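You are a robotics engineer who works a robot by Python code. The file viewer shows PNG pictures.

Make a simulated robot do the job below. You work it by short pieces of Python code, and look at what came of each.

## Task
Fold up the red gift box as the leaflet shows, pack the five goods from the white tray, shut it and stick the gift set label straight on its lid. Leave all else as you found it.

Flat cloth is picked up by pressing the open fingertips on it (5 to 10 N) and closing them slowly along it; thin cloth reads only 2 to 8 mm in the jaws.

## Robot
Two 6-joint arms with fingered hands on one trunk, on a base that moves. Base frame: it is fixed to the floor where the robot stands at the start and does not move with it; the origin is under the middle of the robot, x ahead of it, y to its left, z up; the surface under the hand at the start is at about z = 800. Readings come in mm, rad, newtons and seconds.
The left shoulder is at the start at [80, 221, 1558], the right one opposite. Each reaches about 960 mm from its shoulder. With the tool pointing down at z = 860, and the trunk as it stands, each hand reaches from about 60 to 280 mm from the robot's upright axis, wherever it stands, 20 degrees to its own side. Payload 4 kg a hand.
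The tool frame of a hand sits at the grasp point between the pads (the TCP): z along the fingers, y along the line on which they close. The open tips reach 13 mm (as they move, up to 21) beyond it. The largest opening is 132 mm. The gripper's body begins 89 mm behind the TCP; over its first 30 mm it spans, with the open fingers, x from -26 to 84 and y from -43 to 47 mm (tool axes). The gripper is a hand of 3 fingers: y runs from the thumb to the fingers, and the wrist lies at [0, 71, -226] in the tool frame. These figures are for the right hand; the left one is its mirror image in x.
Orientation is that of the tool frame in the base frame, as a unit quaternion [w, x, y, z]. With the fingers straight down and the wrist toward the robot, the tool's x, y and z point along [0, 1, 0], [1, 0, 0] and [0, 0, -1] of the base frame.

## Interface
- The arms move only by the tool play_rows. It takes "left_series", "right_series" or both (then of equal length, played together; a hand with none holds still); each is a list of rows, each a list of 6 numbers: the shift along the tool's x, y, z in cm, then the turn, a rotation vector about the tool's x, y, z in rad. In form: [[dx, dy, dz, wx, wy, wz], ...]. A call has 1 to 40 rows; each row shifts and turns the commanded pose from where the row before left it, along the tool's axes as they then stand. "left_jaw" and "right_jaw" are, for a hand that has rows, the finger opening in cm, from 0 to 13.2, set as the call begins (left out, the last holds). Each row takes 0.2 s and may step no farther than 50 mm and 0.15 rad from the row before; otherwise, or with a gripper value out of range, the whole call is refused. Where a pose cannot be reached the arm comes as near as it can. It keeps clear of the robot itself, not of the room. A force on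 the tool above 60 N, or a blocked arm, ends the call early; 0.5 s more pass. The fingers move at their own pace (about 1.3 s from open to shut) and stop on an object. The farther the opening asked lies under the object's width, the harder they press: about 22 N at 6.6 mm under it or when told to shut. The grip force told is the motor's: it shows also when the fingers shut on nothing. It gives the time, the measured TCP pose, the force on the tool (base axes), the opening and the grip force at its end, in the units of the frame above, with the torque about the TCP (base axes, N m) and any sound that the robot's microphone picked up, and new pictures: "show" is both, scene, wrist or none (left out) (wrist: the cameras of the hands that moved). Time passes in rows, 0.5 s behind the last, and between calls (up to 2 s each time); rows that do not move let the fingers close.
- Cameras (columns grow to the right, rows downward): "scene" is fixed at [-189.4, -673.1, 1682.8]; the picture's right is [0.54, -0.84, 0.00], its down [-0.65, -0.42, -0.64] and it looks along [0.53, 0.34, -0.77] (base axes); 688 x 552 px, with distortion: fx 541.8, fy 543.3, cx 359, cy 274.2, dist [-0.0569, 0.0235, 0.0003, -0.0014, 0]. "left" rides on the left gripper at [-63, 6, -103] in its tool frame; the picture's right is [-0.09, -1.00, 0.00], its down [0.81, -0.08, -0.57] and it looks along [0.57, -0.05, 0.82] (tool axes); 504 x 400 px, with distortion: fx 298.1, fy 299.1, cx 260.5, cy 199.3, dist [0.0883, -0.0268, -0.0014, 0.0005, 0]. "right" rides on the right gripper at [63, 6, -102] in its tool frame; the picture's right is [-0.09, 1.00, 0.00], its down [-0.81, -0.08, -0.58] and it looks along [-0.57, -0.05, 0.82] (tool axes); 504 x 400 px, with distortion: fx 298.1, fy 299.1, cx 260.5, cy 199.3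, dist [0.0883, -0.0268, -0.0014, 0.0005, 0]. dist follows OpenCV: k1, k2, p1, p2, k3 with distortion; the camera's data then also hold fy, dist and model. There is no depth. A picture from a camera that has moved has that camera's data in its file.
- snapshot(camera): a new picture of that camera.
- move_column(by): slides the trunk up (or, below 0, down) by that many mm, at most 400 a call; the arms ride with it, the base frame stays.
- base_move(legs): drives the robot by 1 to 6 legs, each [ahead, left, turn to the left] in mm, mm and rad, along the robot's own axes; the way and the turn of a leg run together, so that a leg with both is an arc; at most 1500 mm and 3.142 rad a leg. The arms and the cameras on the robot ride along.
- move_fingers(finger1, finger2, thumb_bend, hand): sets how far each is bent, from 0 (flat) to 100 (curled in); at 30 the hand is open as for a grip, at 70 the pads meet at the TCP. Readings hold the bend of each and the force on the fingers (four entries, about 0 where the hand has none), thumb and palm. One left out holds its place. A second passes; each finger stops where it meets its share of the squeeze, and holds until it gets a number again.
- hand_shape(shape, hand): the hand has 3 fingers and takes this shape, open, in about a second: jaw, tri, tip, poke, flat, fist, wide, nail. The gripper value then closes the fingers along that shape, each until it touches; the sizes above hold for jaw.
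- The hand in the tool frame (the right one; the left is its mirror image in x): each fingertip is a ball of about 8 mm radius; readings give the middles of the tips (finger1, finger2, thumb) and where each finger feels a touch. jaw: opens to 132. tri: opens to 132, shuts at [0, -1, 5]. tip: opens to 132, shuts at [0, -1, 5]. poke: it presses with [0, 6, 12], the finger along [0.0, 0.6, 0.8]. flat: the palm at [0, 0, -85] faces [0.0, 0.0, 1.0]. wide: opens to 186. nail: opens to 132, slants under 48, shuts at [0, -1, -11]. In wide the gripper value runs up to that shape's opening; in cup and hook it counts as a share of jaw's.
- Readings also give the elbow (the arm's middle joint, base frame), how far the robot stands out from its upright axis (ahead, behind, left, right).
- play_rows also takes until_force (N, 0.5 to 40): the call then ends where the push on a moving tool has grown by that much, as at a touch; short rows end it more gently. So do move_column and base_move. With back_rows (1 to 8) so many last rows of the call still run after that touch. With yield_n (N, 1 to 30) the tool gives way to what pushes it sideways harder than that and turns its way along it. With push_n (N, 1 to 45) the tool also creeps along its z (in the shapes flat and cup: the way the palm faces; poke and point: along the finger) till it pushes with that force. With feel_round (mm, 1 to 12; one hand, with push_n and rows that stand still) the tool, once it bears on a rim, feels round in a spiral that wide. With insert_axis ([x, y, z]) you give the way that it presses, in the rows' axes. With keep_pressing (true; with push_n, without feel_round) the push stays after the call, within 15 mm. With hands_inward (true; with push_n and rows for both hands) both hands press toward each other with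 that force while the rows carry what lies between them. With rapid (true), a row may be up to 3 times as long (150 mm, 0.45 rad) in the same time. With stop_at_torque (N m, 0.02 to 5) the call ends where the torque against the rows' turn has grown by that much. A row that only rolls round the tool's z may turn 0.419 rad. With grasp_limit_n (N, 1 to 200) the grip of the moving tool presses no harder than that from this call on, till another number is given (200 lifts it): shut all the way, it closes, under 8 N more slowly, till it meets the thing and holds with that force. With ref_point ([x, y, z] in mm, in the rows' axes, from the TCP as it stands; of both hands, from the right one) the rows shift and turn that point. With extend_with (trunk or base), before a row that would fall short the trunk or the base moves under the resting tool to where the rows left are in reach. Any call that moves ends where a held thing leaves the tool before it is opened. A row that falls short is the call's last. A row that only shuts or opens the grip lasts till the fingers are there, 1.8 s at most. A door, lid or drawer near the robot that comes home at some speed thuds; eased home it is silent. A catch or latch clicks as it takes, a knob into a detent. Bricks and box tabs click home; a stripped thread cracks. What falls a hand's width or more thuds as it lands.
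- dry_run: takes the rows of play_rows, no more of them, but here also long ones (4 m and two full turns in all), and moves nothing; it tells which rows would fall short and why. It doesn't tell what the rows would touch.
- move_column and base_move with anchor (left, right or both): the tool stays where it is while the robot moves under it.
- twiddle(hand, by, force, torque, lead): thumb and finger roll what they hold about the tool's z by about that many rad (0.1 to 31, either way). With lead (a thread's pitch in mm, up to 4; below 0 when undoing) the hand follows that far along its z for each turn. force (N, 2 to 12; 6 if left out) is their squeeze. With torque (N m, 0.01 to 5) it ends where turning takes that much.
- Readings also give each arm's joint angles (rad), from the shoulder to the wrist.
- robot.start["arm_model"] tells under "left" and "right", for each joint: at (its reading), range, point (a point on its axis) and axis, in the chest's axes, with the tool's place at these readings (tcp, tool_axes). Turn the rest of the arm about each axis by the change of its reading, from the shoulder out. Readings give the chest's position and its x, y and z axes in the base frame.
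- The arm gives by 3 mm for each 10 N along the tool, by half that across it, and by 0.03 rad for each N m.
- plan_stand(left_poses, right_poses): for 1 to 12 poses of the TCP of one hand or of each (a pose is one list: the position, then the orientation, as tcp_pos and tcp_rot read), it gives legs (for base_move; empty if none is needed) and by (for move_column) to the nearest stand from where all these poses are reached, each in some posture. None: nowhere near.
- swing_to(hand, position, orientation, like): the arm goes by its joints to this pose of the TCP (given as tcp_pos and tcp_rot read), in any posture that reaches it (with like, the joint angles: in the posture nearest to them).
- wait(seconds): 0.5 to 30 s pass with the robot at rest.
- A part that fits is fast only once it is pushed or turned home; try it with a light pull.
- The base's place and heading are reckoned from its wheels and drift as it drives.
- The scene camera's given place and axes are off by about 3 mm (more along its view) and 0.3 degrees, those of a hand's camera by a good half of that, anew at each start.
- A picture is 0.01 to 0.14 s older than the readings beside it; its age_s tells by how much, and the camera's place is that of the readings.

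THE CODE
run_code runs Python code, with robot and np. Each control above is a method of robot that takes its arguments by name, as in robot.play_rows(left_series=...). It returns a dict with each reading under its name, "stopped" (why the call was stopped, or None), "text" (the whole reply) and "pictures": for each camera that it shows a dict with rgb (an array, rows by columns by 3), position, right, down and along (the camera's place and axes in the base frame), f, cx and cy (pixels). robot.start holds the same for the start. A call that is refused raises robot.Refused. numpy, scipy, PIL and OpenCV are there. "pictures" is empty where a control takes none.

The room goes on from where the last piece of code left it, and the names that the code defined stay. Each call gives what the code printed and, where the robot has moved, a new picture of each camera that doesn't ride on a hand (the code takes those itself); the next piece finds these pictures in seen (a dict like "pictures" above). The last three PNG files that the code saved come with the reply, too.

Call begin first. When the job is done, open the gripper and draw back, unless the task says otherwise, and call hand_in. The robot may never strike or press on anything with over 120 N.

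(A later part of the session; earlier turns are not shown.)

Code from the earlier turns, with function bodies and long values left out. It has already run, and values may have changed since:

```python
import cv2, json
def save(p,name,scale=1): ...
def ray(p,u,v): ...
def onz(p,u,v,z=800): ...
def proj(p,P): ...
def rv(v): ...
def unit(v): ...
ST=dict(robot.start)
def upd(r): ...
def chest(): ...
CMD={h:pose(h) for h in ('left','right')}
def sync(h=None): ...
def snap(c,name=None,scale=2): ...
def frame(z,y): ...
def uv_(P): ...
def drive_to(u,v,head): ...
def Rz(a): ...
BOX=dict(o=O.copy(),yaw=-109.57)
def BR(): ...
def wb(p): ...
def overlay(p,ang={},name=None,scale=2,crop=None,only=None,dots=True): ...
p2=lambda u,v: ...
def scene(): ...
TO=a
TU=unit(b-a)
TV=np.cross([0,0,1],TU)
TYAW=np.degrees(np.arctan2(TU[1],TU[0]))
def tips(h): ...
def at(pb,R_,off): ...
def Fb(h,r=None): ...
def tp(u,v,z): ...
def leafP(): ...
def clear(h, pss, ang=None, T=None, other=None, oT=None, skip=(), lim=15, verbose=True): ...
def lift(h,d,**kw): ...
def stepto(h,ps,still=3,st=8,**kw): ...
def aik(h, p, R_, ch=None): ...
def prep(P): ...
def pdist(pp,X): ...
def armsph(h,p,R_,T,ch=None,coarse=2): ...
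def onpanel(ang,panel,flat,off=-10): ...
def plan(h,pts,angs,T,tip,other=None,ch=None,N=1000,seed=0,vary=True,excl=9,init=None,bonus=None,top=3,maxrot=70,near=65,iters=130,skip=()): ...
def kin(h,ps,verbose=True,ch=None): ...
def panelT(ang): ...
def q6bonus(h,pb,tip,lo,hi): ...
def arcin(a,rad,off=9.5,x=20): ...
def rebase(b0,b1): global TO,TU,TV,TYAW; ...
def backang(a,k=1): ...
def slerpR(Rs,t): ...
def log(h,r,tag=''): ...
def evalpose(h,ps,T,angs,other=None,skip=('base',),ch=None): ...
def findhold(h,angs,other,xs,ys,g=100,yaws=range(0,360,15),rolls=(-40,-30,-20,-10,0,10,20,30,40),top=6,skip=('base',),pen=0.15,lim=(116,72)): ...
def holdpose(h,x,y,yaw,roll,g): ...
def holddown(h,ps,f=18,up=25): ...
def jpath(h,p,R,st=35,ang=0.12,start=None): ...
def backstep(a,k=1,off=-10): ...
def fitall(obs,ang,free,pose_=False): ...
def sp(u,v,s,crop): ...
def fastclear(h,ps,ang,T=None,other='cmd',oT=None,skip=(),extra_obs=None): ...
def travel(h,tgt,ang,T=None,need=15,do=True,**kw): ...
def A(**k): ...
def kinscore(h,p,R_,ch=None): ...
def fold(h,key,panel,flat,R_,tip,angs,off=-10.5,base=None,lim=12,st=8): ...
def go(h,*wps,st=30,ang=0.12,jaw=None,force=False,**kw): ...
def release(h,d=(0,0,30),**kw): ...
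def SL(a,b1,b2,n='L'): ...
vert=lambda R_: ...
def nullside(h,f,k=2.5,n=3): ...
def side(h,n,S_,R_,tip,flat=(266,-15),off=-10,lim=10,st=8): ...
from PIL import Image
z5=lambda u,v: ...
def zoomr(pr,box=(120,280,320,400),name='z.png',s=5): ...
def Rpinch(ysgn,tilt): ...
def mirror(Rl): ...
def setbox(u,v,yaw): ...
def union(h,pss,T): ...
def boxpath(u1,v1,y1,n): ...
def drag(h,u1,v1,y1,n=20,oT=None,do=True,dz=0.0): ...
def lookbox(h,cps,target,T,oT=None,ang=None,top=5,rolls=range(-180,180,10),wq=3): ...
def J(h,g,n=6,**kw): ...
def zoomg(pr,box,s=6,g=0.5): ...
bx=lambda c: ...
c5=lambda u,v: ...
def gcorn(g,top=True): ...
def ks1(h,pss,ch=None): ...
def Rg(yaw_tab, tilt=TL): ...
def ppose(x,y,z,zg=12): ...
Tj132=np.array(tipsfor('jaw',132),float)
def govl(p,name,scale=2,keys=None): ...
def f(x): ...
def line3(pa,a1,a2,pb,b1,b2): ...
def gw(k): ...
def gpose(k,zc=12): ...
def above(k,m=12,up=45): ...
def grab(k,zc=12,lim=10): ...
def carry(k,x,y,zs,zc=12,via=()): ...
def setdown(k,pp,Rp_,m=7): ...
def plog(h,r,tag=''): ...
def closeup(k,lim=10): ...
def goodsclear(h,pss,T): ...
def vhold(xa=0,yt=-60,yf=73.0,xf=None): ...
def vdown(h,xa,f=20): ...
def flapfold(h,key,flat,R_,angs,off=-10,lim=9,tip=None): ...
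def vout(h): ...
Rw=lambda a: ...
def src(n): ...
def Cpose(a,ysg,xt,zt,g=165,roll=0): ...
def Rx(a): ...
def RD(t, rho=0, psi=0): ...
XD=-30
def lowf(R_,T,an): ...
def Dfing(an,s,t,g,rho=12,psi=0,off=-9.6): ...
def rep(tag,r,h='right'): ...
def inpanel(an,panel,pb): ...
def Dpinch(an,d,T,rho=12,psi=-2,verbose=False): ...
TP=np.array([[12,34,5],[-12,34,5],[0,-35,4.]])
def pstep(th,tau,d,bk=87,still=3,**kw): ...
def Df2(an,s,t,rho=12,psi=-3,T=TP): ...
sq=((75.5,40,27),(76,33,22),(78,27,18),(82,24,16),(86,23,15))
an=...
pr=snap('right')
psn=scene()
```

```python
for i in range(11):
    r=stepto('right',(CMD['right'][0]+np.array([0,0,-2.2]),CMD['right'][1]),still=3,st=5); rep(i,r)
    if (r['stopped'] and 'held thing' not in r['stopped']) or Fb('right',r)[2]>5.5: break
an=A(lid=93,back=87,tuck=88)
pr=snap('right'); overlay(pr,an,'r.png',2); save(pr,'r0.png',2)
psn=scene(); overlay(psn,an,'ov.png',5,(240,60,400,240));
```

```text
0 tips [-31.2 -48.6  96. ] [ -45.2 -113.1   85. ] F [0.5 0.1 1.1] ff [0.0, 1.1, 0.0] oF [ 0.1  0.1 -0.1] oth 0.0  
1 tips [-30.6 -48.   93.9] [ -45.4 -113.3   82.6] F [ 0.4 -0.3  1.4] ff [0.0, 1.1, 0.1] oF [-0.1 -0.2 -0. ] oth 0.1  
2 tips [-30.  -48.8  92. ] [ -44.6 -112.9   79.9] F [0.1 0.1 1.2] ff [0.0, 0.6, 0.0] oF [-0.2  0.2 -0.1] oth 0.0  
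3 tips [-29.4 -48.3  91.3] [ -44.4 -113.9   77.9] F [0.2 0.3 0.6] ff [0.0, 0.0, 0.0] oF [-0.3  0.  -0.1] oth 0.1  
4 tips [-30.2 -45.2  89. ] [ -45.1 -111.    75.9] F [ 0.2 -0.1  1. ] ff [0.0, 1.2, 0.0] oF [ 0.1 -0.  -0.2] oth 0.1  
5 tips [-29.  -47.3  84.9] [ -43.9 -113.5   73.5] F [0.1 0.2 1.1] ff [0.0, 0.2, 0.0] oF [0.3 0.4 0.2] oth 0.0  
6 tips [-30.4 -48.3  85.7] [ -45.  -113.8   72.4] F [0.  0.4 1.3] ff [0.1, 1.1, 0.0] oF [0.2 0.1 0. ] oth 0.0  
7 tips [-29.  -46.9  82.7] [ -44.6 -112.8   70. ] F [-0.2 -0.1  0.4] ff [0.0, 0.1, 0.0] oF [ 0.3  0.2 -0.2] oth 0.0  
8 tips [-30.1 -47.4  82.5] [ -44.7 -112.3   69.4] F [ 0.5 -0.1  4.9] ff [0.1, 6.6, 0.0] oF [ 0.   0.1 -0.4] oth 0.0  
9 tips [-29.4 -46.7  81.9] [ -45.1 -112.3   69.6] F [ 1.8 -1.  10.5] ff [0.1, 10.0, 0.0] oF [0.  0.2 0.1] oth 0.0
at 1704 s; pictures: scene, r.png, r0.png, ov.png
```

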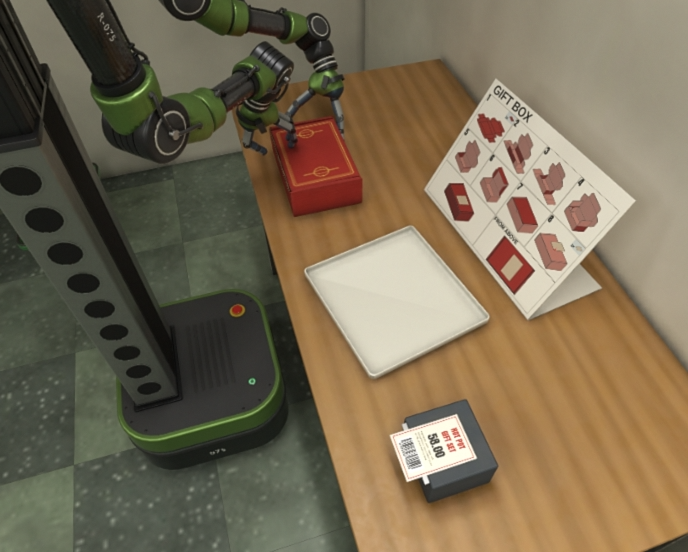

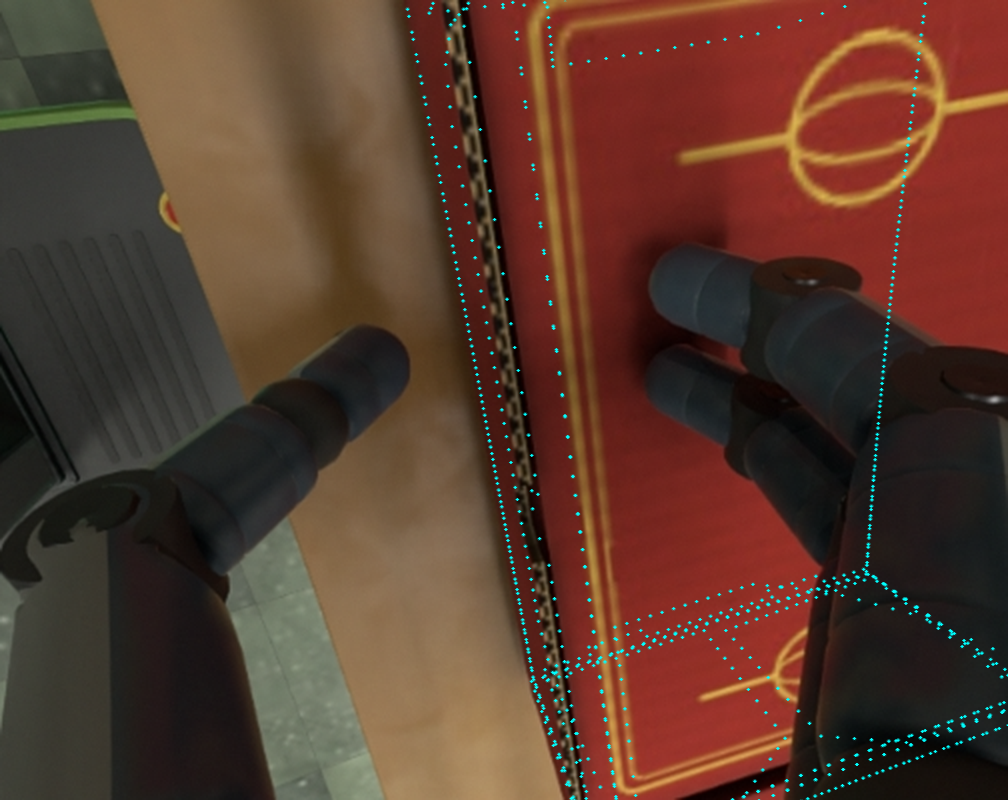

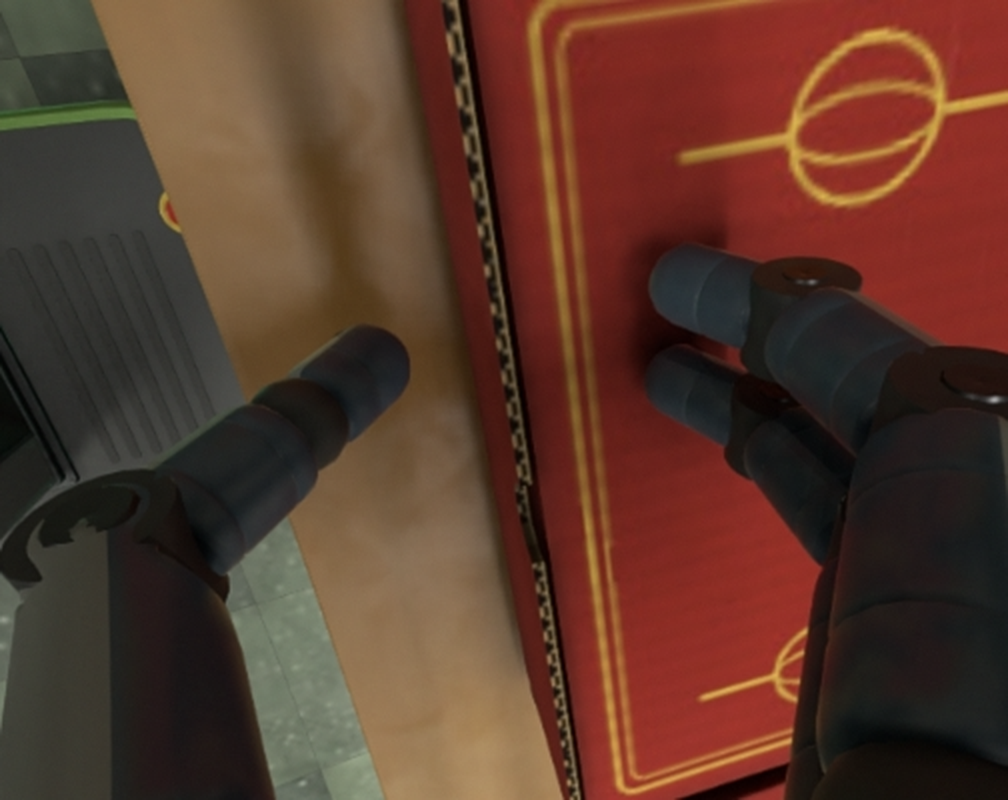

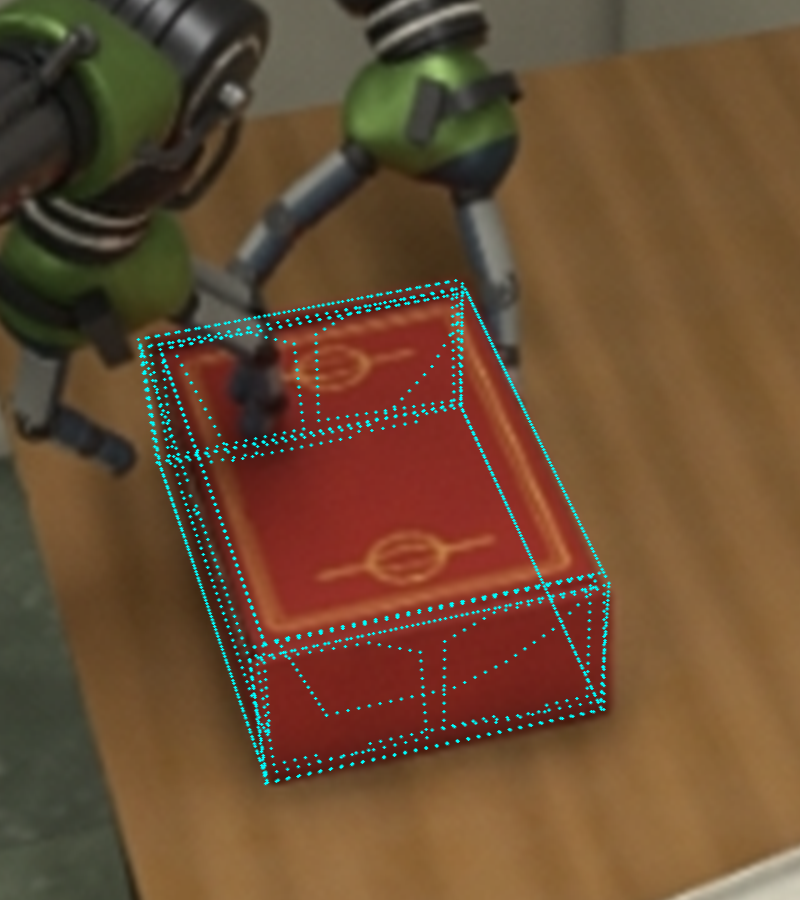

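```python
r=stepto('right',(CMD['right'][0]+np.array([0,0,1.2]),CMD['right'][1]),still=2); rep('ease',r)
for i in range(2):
    r=upd(robot.wait(seconds=25)); rep('w',r)
for dz in (2,2,2,3,5,20):
    r=stepto('right',(CMD['right'][0]+np.array([0,0,dz]),CMD['right'][1]),still=3); rep(dz,r)
r=upd(robot.wait(seconds=3))
an=A(lid=91.5,back=89,tuck=88)
pr=snap('right'); overlay(pr,an,'r.png',2)
pl=snap('left'); overlay(pl,an,'l.png',2)
psn=scene(); overlay(psn,an,'ov.png',5,(240,60,400,240));
```

```text
ease tips [-29.5 -47.5  83.1] [ -45.2 -112.6   69.4] F [ 1.8 -0.9  7.5] ff [0.0, 7.3, 0.1] oF [-0.1  0.  -0.2] oth 0.0  
w tips [-30.4 -47.3  82.3] [ -44.7 -112.7   68.4] F [ 1.1 -0.6  6.4] ff [0.0, 6.5, 0.0] oF [-0. -0.  0.] oth 0.0  
w tips [-30.5 -47.3  82.3] [ -44.8 -112.7   68.4] F [ 0.9 -0.6  6.4] ff [0.0, 6.2, 0.0] oF [-0.  0. -0.] oth 0.0  
2 tips [-30.3 -47.8  82.6] [ -44.5 -113.3   69. ] F [-0.8  0.3  2.5] ff [0.0, 2.5, 0.0] oF [ 0.  -0.1 -0.4] oth 0.0  
2 tips [-30.3 -46.9  83.1] [ -45.4 -112.4   70.1] F [ 0.  -0.   0.2] ff [0.1, 0.1, 0.0] oF [ 0.3 -0.4  0. ] oth 0.1  
2 tips [-29.  -47.3  84.9] [ -44.1 -112.9   72. ] F [ 0.2 -0.   0. ] ff [0.1, 0.0, 0.0] oF [-0.1 -0.3 -0.1] oth 0.0  
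3 tips [-30.  -47.5  87. ] [ -45.1 -113.1   74.1] F [ 0.2  0.  -0.1] ff [0.1, 0.0, 0.0] oF [-0.1 -0.3  0.2] oth 0.0  
5 tips [-29.5 -47.2  93.1] [ -44.6 -112.8   80.2] F [-0.2  0.  -0.1] ff [0.1, 0.1, 0.1] oF [ 0.3  0.3 -0.2] oth 0.0  
20 tips [-29.2 -48.9 113. ] [ -44.3 -114.4  100. ] F [-0.3 -0.3  0.3] ff [0.0, 0.1, 0.1] oF [ 0.5 -0.2  0. ] oth 0.0
at 1763 s; pictures: scene, r.png, l.png, ov.png
```

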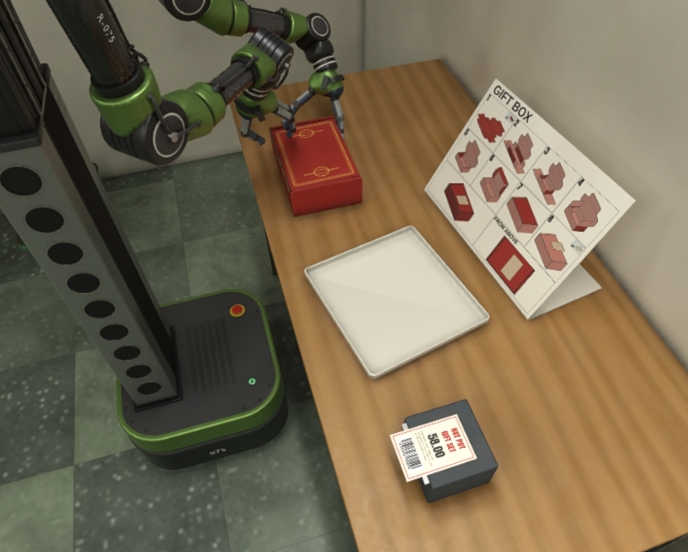

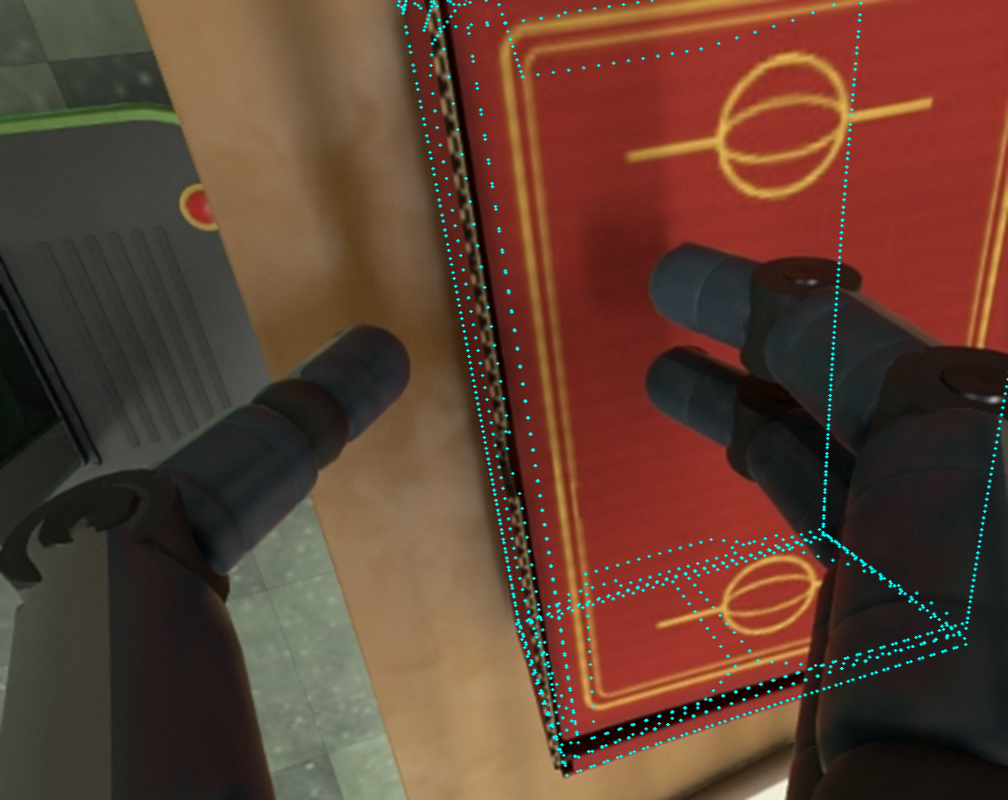

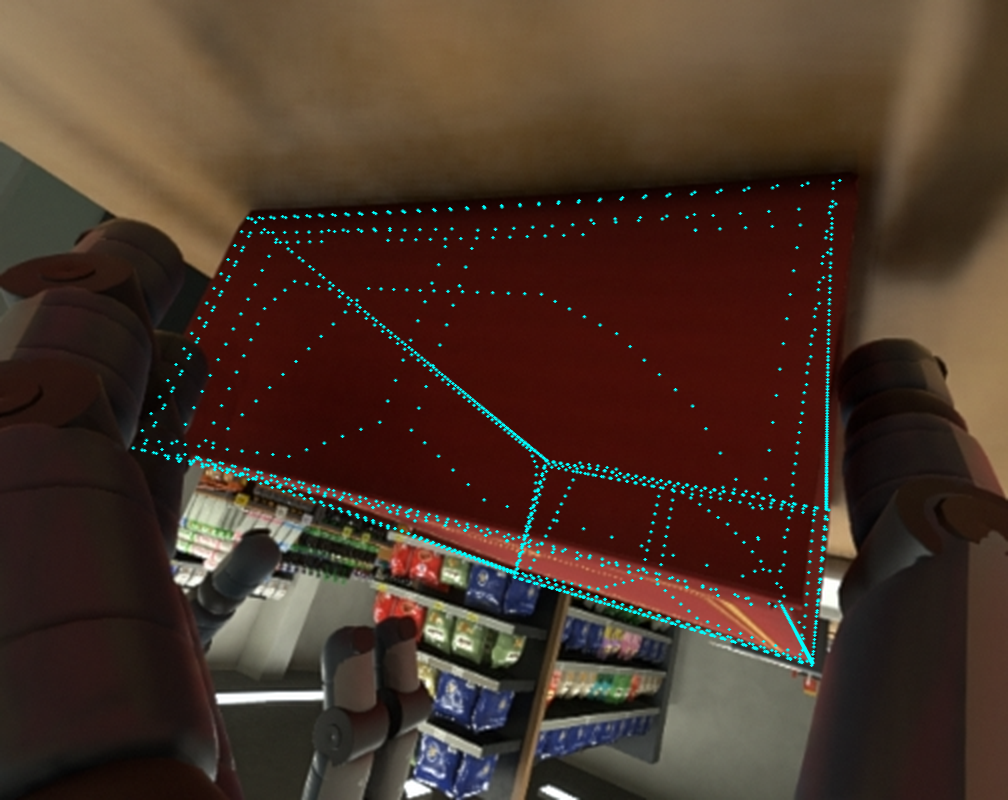

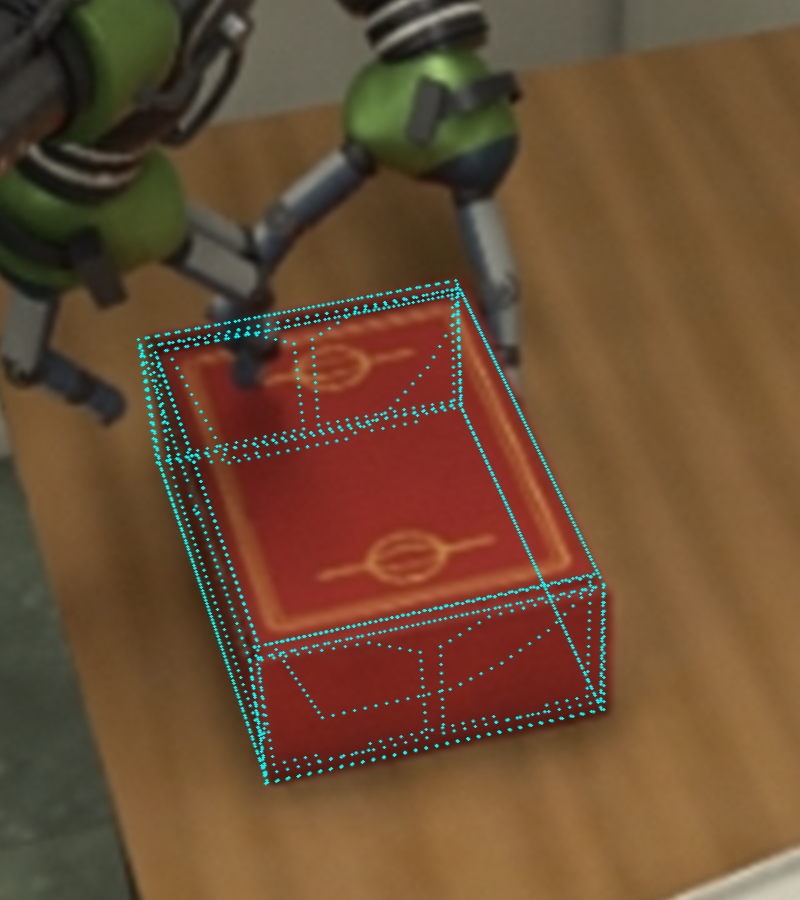

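```python
ANG=A(lid=92,back=89,tuck=88)
r=go('left',(CMD['left'][0]+BR()@np.array([-5,15,0.]),CMD['left'][1]),(CMD['left'][0]+BR()@np.array([-35,25,70.]),CMD['left'][1]),(CMD['left'][0]+BR()@np.array([-90,-30,170.]),CMD['left'][1]),quiet=True); print(r['stopped'],tips('left'))
lift('right',[0,0,50]); J('right',132,6,grasp_limit_n=200)
L=lookbox('right',[[0,-40,330],[0,-80,320],[30,-60,330],[0,0,330]],[0,0,76],Tj132,oT=Tj132)
```

```text
None [[-258.9  -60.1  218.6]
 [-241.5  -67.8  232.3]
 [-179.8   63.3  194.6]]
g 132 gap 131.0 tipdist 148.7 ff [0.0, 0.0, 0.0] F [ 0.2 -0.2  0. ]   
[ 22.  115.1  39.4] [0, -40, 330] -60 [ -6. -17. 209.] [-0.5   0.41 -0.76] [0.43 0.88 0.19]
[ 22.  101.   40.4] [0, -80, 320] -70 [ -7. -40. 204.] [-0.54  0.44 -0.72] [0.27 0.9  0.35]
[ 21.9 117.5  44.6] [0, 0, 330] -10 [ -5.   5. 207.] [-0.43  0.38 -0.82] [0.61 0.79 0.05]
[ 21.8 118.6  51.4] [30, -60, 330] -30 [ 10. -28. 213.] [-0.57  0.49 -0.66] [0.5  0.84 0.19]
[ 21.8 116.3  56. ] [0, -40, 330] -50 [ -5. -16. 210.] [-0.44  0.49 -0.75] [0.58 0.79 0.18]
at 1769 s; pictures: scene
```

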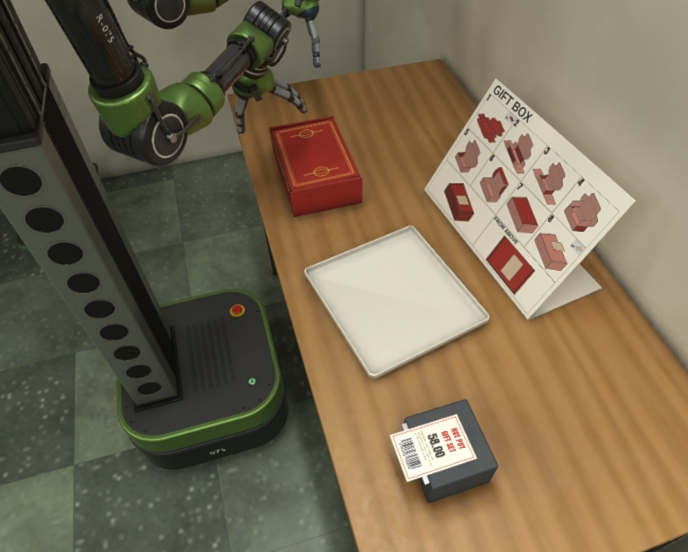

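```python
travel('right',L[0],ANG,Tj132); upd(robot.wait(seconds=0.6))
pr=snap('right','r0.png'); overlay(pr,ANG,'r.png',2); PTOP=pr
```

```text
right jpath n 6 q [-0.79  0.04  1.67  0.47 -1.85  0.83] -> [-0.46 -0.11  1.83  0.78 -1.61  0.68] zmin 969
right travel bump [0, 0, 0] minclear 93 rows 6
at 1771 s; pictures: scene, r0.png, r.png
```

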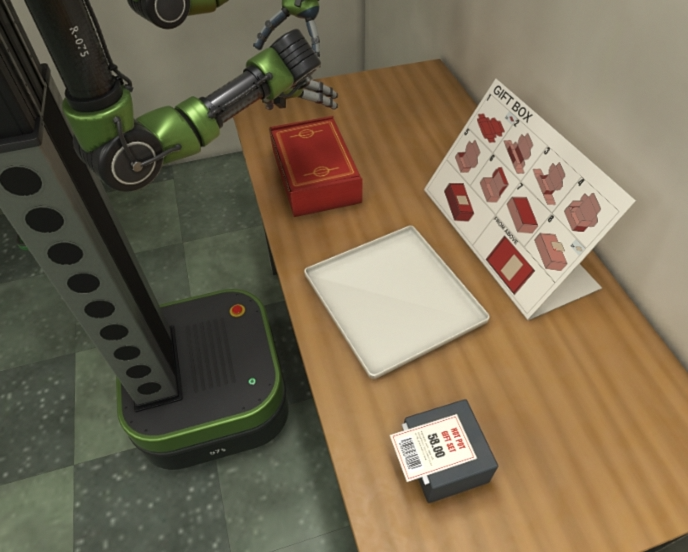

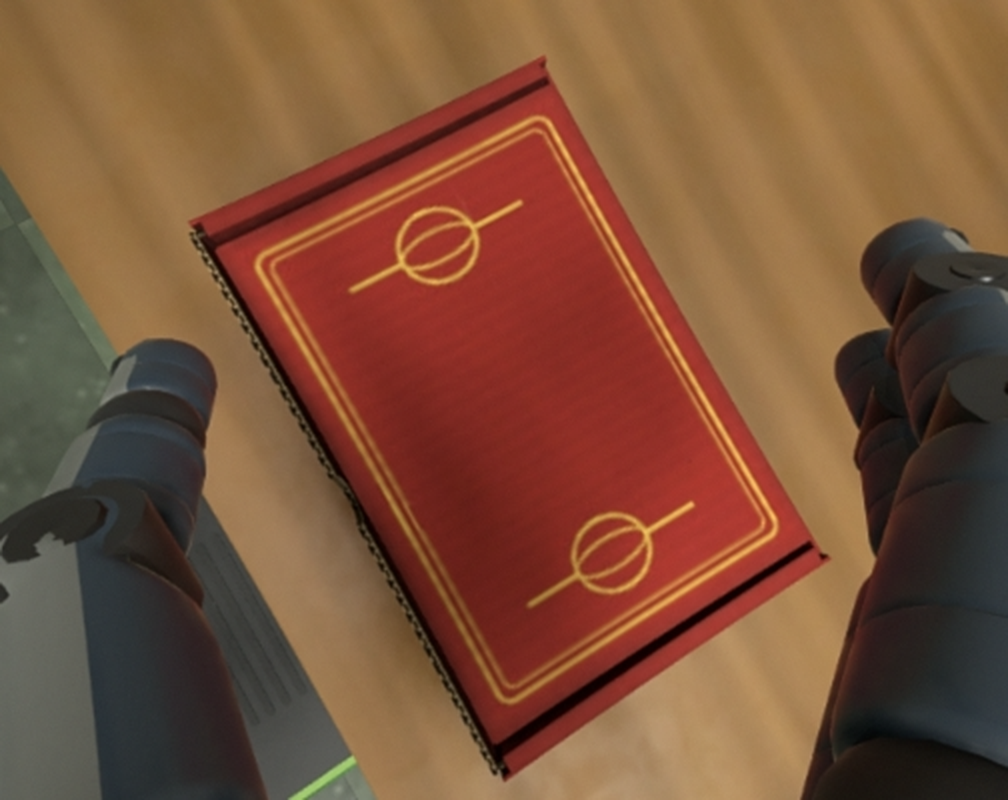

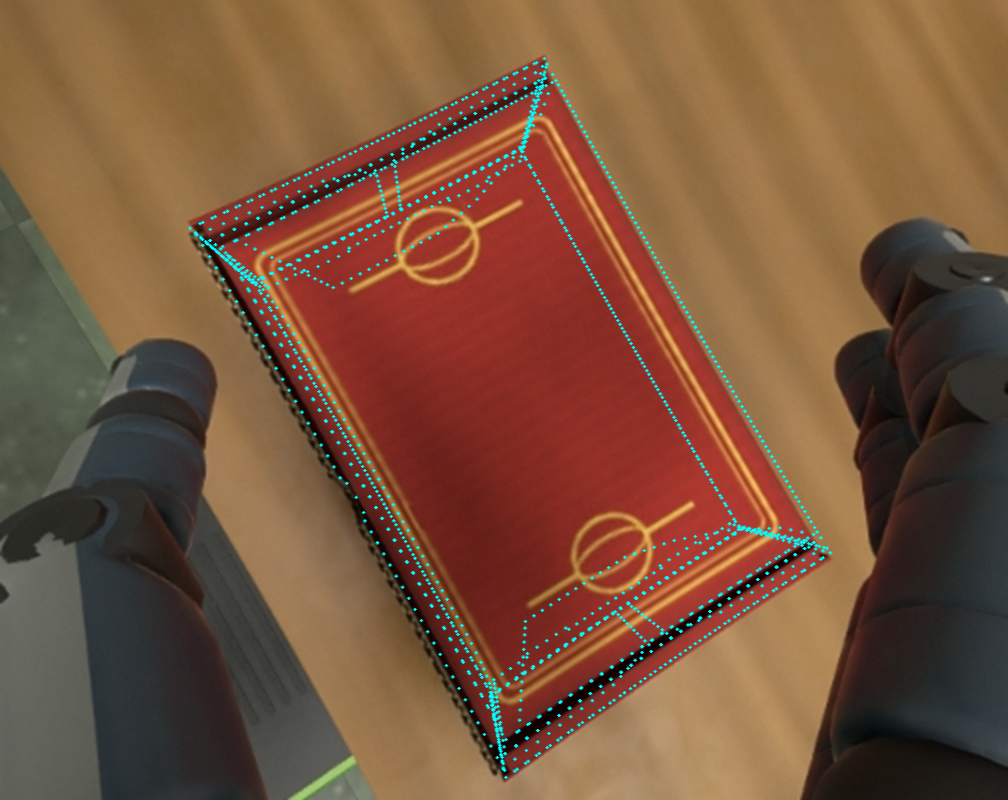

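```python
ANG=A(lid=90.5,back=91,front=88.5,tuck=88)
print(np.array([uv_(P) for P in leafP()]).round(), leafP()[:,2].round())
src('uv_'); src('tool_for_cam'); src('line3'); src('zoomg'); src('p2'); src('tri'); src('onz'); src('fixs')
LP_=leafP(); n_=unit(np.cross(LP_[1]-LP_[0],LP_[2]-LP_[1])); psn=scene()
def onplane(p,u,v,P0,n):
    d=ray(p,u,v); o=np.array(p['position']); 
    return o+d*((P0-o)@n)/(d@n)
for uvp in ((510,268),(553,250),(458,202)):
    P=onplane(psn,*uvp,LP_[0],n_); print(uv_(P),P[2]-800,wb(P).round())
print(n_@TU,n_@TV,n_[2])
```

```text
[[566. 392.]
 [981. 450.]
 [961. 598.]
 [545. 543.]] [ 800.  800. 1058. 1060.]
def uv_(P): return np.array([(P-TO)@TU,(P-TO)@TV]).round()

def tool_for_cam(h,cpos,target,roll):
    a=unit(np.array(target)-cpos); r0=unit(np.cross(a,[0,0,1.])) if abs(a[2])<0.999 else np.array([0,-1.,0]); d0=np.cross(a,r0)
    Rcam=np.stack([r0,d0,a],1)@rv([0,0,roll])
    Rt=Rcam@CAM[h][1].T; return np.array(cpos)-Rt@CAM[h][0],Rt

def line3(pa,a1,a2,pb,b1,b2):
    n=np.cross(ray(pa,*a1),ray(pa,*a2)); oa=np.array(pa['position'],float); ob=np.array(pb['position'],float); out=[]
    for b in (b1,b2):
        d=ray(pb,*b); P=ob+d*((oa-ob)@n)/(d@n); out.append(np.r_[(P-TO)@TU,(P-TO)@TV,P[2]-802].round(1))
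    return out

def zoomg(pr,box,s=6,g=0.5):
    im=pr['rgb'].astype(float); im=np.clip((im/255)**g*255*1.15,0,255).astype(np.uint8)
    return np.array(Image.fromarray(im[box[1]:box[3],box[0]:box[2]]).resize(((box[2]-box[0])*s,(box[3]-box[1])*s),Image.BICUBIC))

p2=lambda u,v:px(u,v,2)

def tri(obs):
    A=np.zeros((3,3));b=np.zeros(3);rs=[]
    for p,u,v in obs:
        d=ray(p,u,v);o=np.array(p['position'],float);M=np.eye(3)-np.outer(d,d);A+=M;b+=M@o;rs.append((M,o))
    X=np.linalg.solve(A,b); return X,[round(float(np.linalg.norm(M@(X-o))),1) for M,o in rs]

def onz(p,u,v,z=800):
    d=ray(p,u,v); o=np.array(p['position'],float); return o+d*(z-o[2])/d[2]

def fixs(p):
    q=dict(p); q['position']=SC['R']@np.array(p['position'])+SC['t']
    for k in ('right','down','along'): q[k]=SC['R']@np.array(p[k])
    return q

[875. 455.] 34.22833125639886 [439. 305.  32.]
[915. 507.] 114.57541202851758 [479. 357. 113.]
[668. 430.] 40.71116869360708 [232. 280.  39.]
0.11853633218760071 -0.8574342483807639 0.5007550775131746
at 1771 s; pictures: none, as the robot has not moved
```

```python
cps=[wb(tp(u,v,z)).round().tolist() for u,v,z in ((850,230,230),(800,230,220),(870,220,260),(780,250,230))]
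L=lookbox('right',cps,wb(tp(875,475,65)),Tj132,oT=Tj132)
travel('right',L[0],ANG,Tj132); upd(robot.wait(seconds=0.6))
pr=snap('right','r0.png'); PLEAF=pr
```

```text
[19.6 96.9 59.9] [434.0, 70.0, 260.0] 10 [437. 172. 191.] [ 0.12  0.99 -0.04] [ 0.99 -0.12 -0.05]
[19.6 91.6 63.3] [434.0, 70.0, 260.0] 20 [438. 171. 191.] [ 0.21  0.97 -0.06] [ 0.96 -0.22 -0.18]
[ 19.5 105.3  57.6] [434.0, 70.0, 260.0] 0 [436. 172. 191.] [ 0.02  1.   -0.04] [ 1.   -0.01  0.09]
[19.4 56.9 92.6] [344.0, 100.0, 230.0] -60 [379. 198. 164.] [-0.14  0.97 -0.22] [0.58 0.26 0.78]
[19.4 52.4 84.8] [344.0, 100.0, 230.0] -70 [378. 197. 163.] [-0.19  0.94 -0.3 ] [0.44 0.35 0.83]
right jpath n 28 q [-0.46 -0.11  1.83  0.78 -1.61  0.68] -> [ 0.58  0.06  1.05  1.76 -1.21 -0.44] zmin 993
right travel bump [0, 0, 0] minclear 97 rows 28
at 1778 s; pictures: scene, r0.png
```

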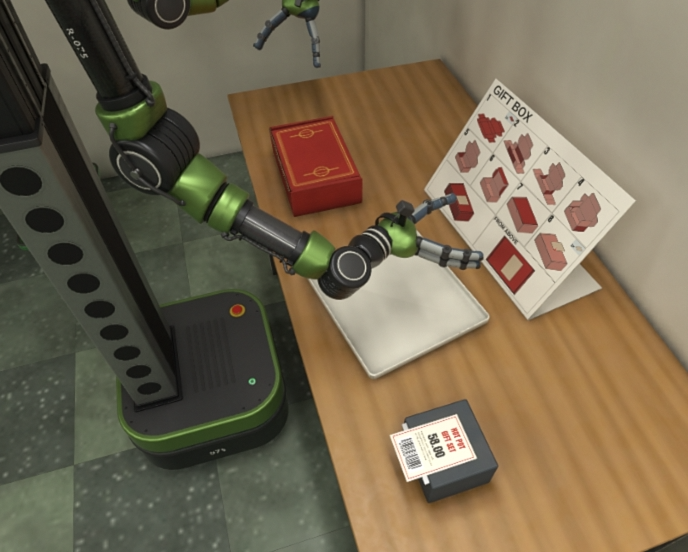

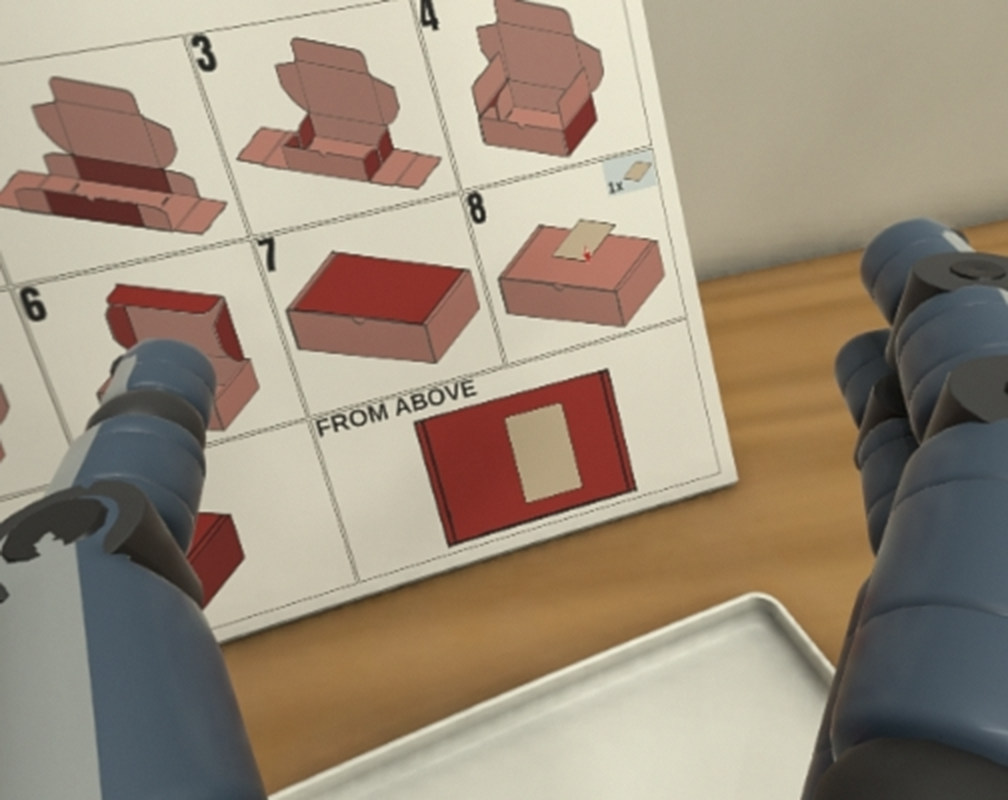

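```python
def rectify(p,o,ex,ey,w,h,s):
    # o: world point at the picture's top-left; ex,ey: unit world directions for columns and rows; s px per mm
    uu,vv=np.meshgrid(np.arange(int(w*s))/s,np.arange(int(h*s))/s)
    P=o+uu.reshape(-1,1)*ex+vv.reshape(-1,1)*ey; uv=proj(p,P).astype(np.float32)
    return cv2.remap(p['rgb'],uv[:,0].reshape(uu.shape),uv[:,1].reshape(uu.shape),cv2.INTER_CUBIC)
ex=unit(LP_[1]-LP_[0]); ey=unit(np.cross(n_,ex)); ey=-ey if ey[2]>0 else ey
c=onplane(pr,*p2(528,456),LP_[0],n_)
im=rectify(pr,c-ex*90-ey*60,ex,ey,180,120,6); Image.fromarray(im).save('rect.png')
c2=onplane(pr,*p2(580,265),LP_[0],n_)
im2=rectify(pr,c2-ex*70-ey*60,ex,ey,140,120,7); Image.fromarray(im2).save('rect2.png')
```

```text
at 1778 s; pictures: rect.png, rect2.png
```

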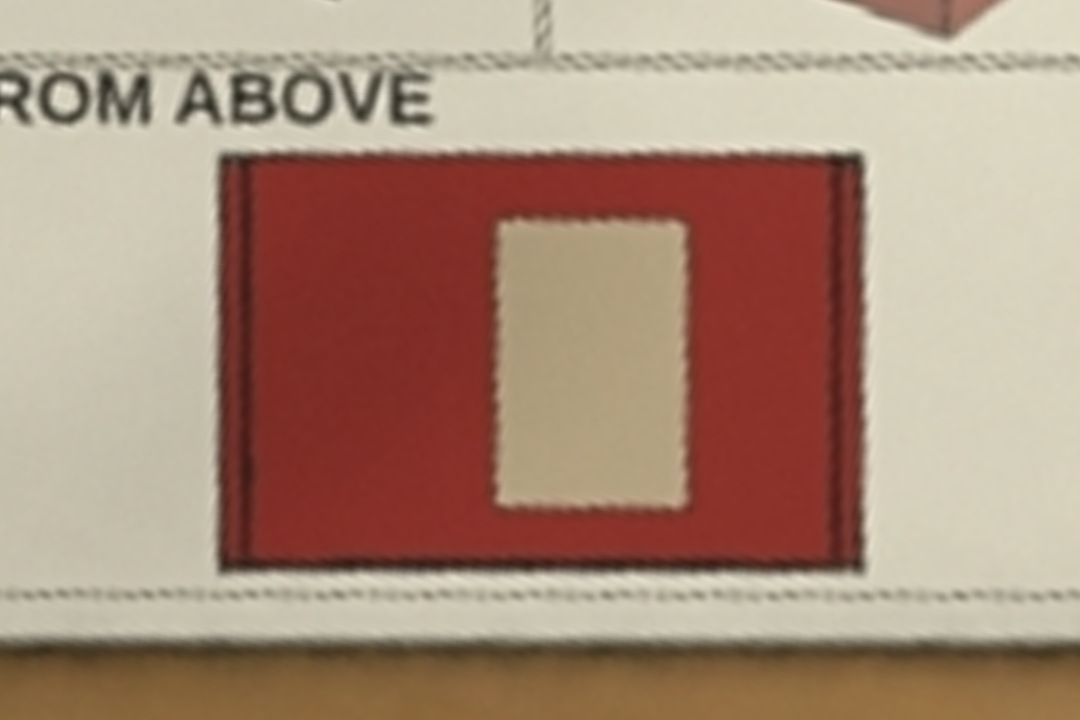

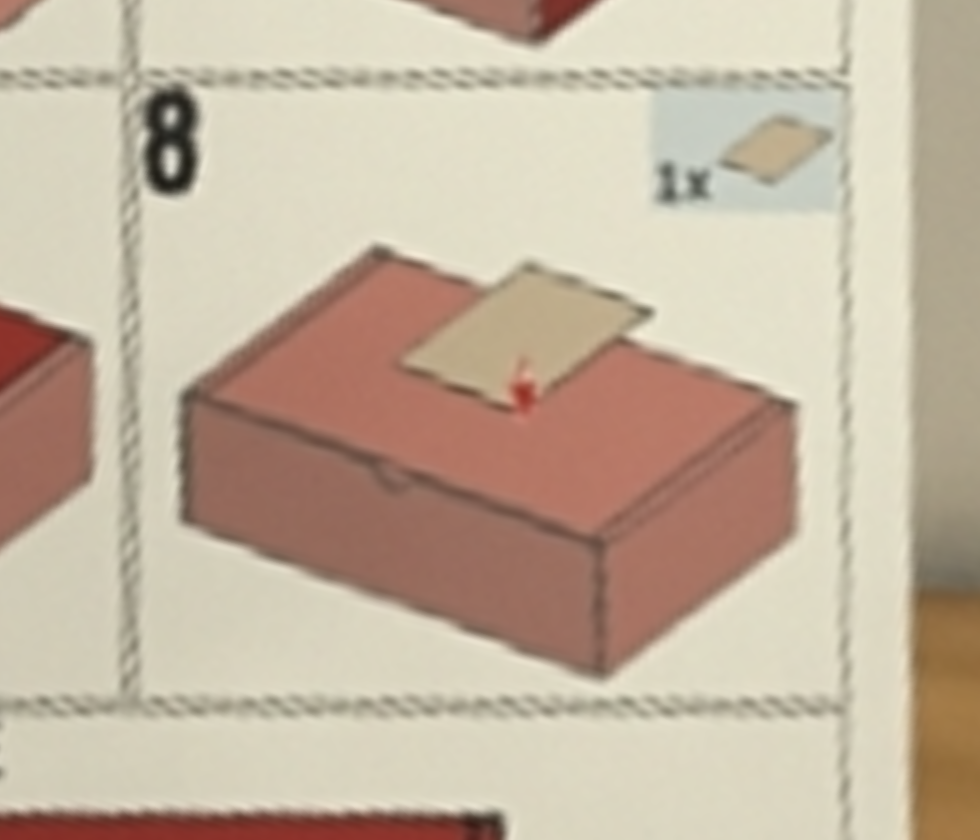

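```python
psn=scene(); Image.fromarray(zoomg(psn,(375,385,515,515),7,0.8)).save('z.png')
for z in (800,840,860,880):
    print(z,[uv_(onz(psn,u,v,z)).tolist() for u,v in ((390,437),(456,413),(475,457),(407,480))])
```

```text
800 [[1126.0, 104.0], [1120.0, 229.0], [1202.0, 228.0], [1203.0, 106.0]]
840 [[1141.0, 97.0], [1136.0, 216.0], [1214.0, 215.0], [1215.0, 99.0]]
860 [[1149.0, 93.0], [1143.0, 210.0], [1220.0, 208.0], [1221.0, 95.0]]
880 [[1156.0, 90.0], [1151.0, 203.0], [1226.0, 202.0], [1226.0, 92.0]]
at 1778 s; pictures: z.png
```

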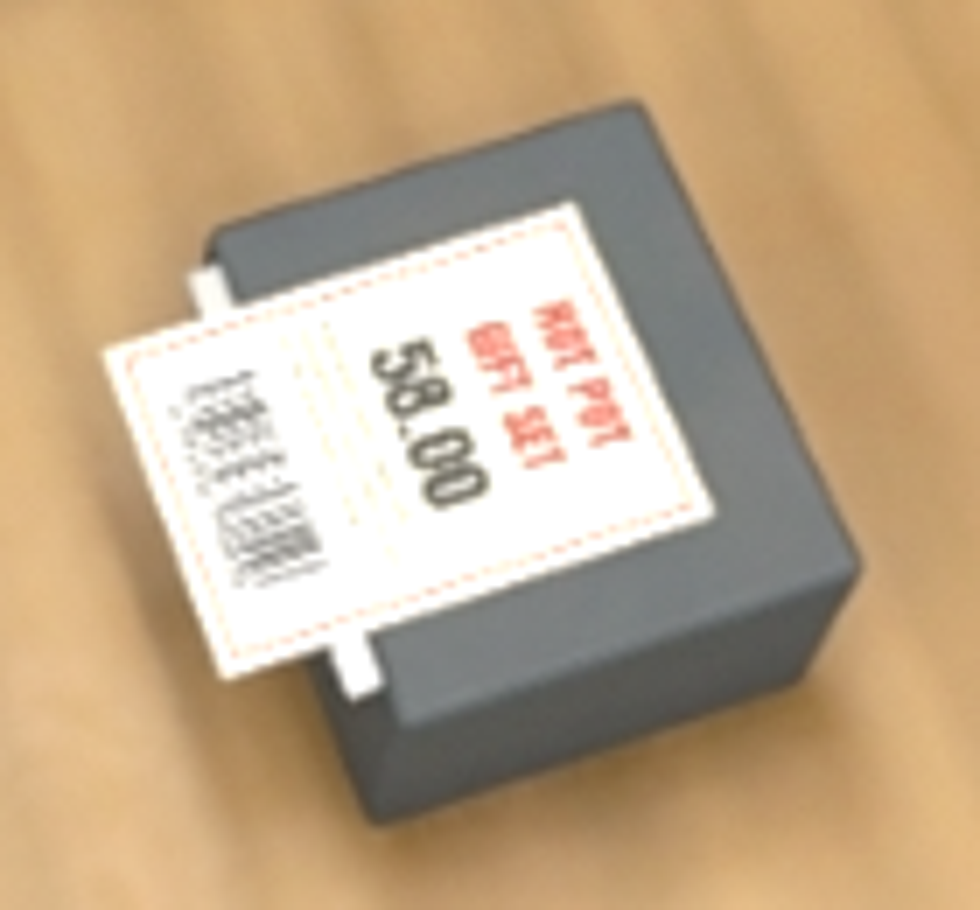

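```python
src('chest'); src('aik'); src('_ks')
def RL(al,yaw=0,roll=0):
    # fingers on top, z_tool toward +v, pitched down by al ; table frame
    return Rz(TYAW+yaw)@Rx(-al)@frame([0,1,0],[0,0,1])@rv([0,0,np.radians(roll)])
print((Rz(TYAW).T@RL(20)).round(2))
cc,C=chest(); print(uv_(cc),cc[2],ST['robot x, y, heading'],uv_(np.r_[ST['robot x, y, heading'][:2],0]))
def chat(u,v,dz):
    r0=np.r_[ST['robot x, y, heading'][:2],0]; u0=(r0-TO)@TU; v0=(r0-TO)@TV
    return (cc+(u-u0)*TU+(v-v0)*TV+np.array([0,0,dz]),C)
for dz in (0,-100,-200):
  for v in (-300,-400,-500):
    print('dz',dz,'v',v,'pick',[round(kin('right',[(tp(1185,98,68),RL(0))],False,chat(u,v,dz))) for u in (700,800,900,1000,1100)],'place',[round(kin('right',[(tp(456,110,115),RL(23))],False,chat(u,v,dz))) for u in (200,300,400,500,600,700)])
```

```text
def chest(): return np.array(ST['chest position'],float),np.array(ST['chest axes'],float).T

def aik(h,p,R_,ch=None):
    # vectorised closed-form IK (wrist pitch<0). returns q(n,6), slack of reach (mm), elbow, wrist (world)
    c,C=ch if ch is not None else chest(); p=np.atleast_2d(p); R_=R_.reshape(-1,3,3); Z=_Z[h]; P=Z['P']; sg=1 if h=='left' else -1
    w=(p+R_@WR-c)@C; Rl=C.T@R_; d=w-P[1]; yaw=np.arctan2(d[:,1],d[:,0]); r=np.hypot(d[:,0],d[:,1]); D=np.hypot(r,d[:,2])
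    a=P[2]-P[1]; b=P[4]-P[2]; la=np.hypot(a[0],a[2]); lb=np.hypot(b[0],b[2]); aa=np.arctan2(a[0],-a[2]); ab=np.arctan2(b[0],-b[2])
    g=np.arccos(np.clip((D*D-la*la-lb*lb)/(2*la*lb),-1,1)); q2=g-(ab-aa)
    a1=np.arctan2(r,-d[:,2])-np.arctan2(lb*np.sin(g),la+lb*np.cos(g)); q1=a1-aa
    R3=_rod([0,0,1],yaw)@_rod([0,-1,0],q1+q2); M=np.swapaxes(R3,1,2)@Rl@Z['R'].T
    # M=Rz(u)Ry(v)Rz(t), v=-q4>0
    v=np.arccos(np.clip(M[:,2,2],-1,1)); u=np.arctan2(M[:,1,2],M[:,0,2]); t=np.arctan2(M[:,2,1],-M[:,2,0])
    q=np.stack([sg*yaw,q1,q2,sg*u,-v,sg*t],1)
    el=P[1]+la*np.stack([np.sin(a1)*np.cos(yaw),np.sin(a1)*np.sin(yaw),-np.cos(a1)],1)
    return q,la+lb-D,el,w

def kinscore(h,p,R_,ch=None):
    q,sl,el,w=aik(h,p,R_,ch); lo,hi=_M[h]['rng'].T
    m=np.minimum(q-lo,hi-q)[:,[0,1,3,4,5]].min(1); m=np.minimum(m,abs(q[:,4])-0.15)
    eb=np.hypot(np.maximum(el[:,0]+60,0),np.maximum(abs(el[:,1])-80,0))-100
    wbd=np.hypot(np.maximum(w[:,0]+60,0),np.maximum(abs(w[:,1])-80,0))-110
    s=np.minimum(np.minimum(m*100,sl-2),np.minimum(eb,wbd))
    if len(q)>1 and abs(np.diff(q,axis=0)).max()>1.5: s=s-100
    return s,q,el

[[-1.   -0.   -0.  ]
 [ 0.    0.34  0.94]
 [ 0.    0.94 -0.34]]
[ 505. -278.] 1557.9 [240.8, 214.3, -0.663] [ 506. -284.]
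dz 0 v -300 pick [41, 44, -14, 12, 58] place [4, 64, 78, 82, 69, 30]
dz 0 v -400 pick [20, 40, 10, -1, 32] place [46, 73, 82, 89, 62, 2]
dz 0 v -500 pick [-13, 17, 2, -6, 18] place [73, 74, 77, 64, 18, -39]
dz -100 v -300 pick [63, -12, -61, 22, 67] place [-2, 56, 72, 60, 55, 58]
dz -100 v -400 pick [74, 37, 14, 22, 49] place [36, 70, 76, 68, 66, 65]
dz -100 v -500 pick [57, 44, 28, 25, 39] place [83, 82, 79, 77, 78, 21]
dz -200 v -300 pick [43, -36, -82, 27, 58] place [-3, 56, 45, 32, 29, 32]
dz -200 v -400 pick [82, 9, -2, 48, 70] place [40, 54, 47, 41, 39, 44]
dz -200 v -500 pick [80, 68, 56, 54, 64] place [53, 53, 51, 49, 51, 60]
at 1778 s; pictures: none, as the robot has not moved
```

```python
Ph=(tp(900,60,270),RL(25,-10))
print(kin('right',[Ph]))
travel('right',Ph,ANG,Tj132)
lift('left',[0,0,90])
print(uv_(CMD['left'][0]),CMD['left'][0][2],ST['left_elbow'],ST['right_elbow'],ST['stands out'])
b0=dict(o=BOX['o'].copy(),yaw=BOX['yaw'])
r=drive_to(700,-310,np.degrees(ST['robot x, y, heading'][2]))
r=upd(robot.move_column(by=-80)); sync(); print(r['stopped'],chest()[0],uv_(CMD['left'][0]),CMD['left'][0][2],uv_(CMD['right'][0]),CMD['right'][0][2])
```

```text
right kin min -59.0 at 0/1 q [ 1.   -0.58  2.29  0.32 -1.41 -0.83] slack 353 maxjump 0.00 end [ 1.   -0.58  2.29  0.32 -1.41 -0.83]
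-58.98405175874109
right jpath n 16 q [ 0.58  0.06  1.05  1.76 -1.2  -0.43] -> [ 1.   -0.58  2.29  0.32 -1.41 -0.83] zmin 999
right travel bump [0, 0, 0] minclear 105 rows 16
Traceback (most recent call last):
  File "code241", line 4, in <module>
    travel('right',Ph,ANG,Tj132)
    ~~~~~~^^^^^^^^^^^^^^^^^^^^^^
  File "code76", line 28, in travel
    if do: return run(**{h:ps},quiet=True,**kw)
                  ~~~^^^^^^^^^^^^^^^^^^^^^^^^^^
  File "code40", line 16, in run
    if 'fall short' in r['text']: raise Exception(r['text'])
                                  ^^^^^^^^^^^^^^^^^^^^^^^^^^
Exception: right hand would fall short: row 15, 16 (row 15: the arm would meet the robot's body; short by 13.0 mm and 0.07 rad; no clear posture reaches the last pose from here; it does with the base 100.0 mm ahead and 0.0 to the left; it does with the tool turned by [0.192, 0.07, 0.175] rad about the base axes; with extend_with the robot looks for a place from which the rows are in reach)
right fingertips at the last pose, as now bent (base frame): [[301.0, -326.0, 1134.0], [283.0, -342.0, 1134.0], [250.0, -287.0, 1000.0]]
at 1778 s; pictures: scene
```

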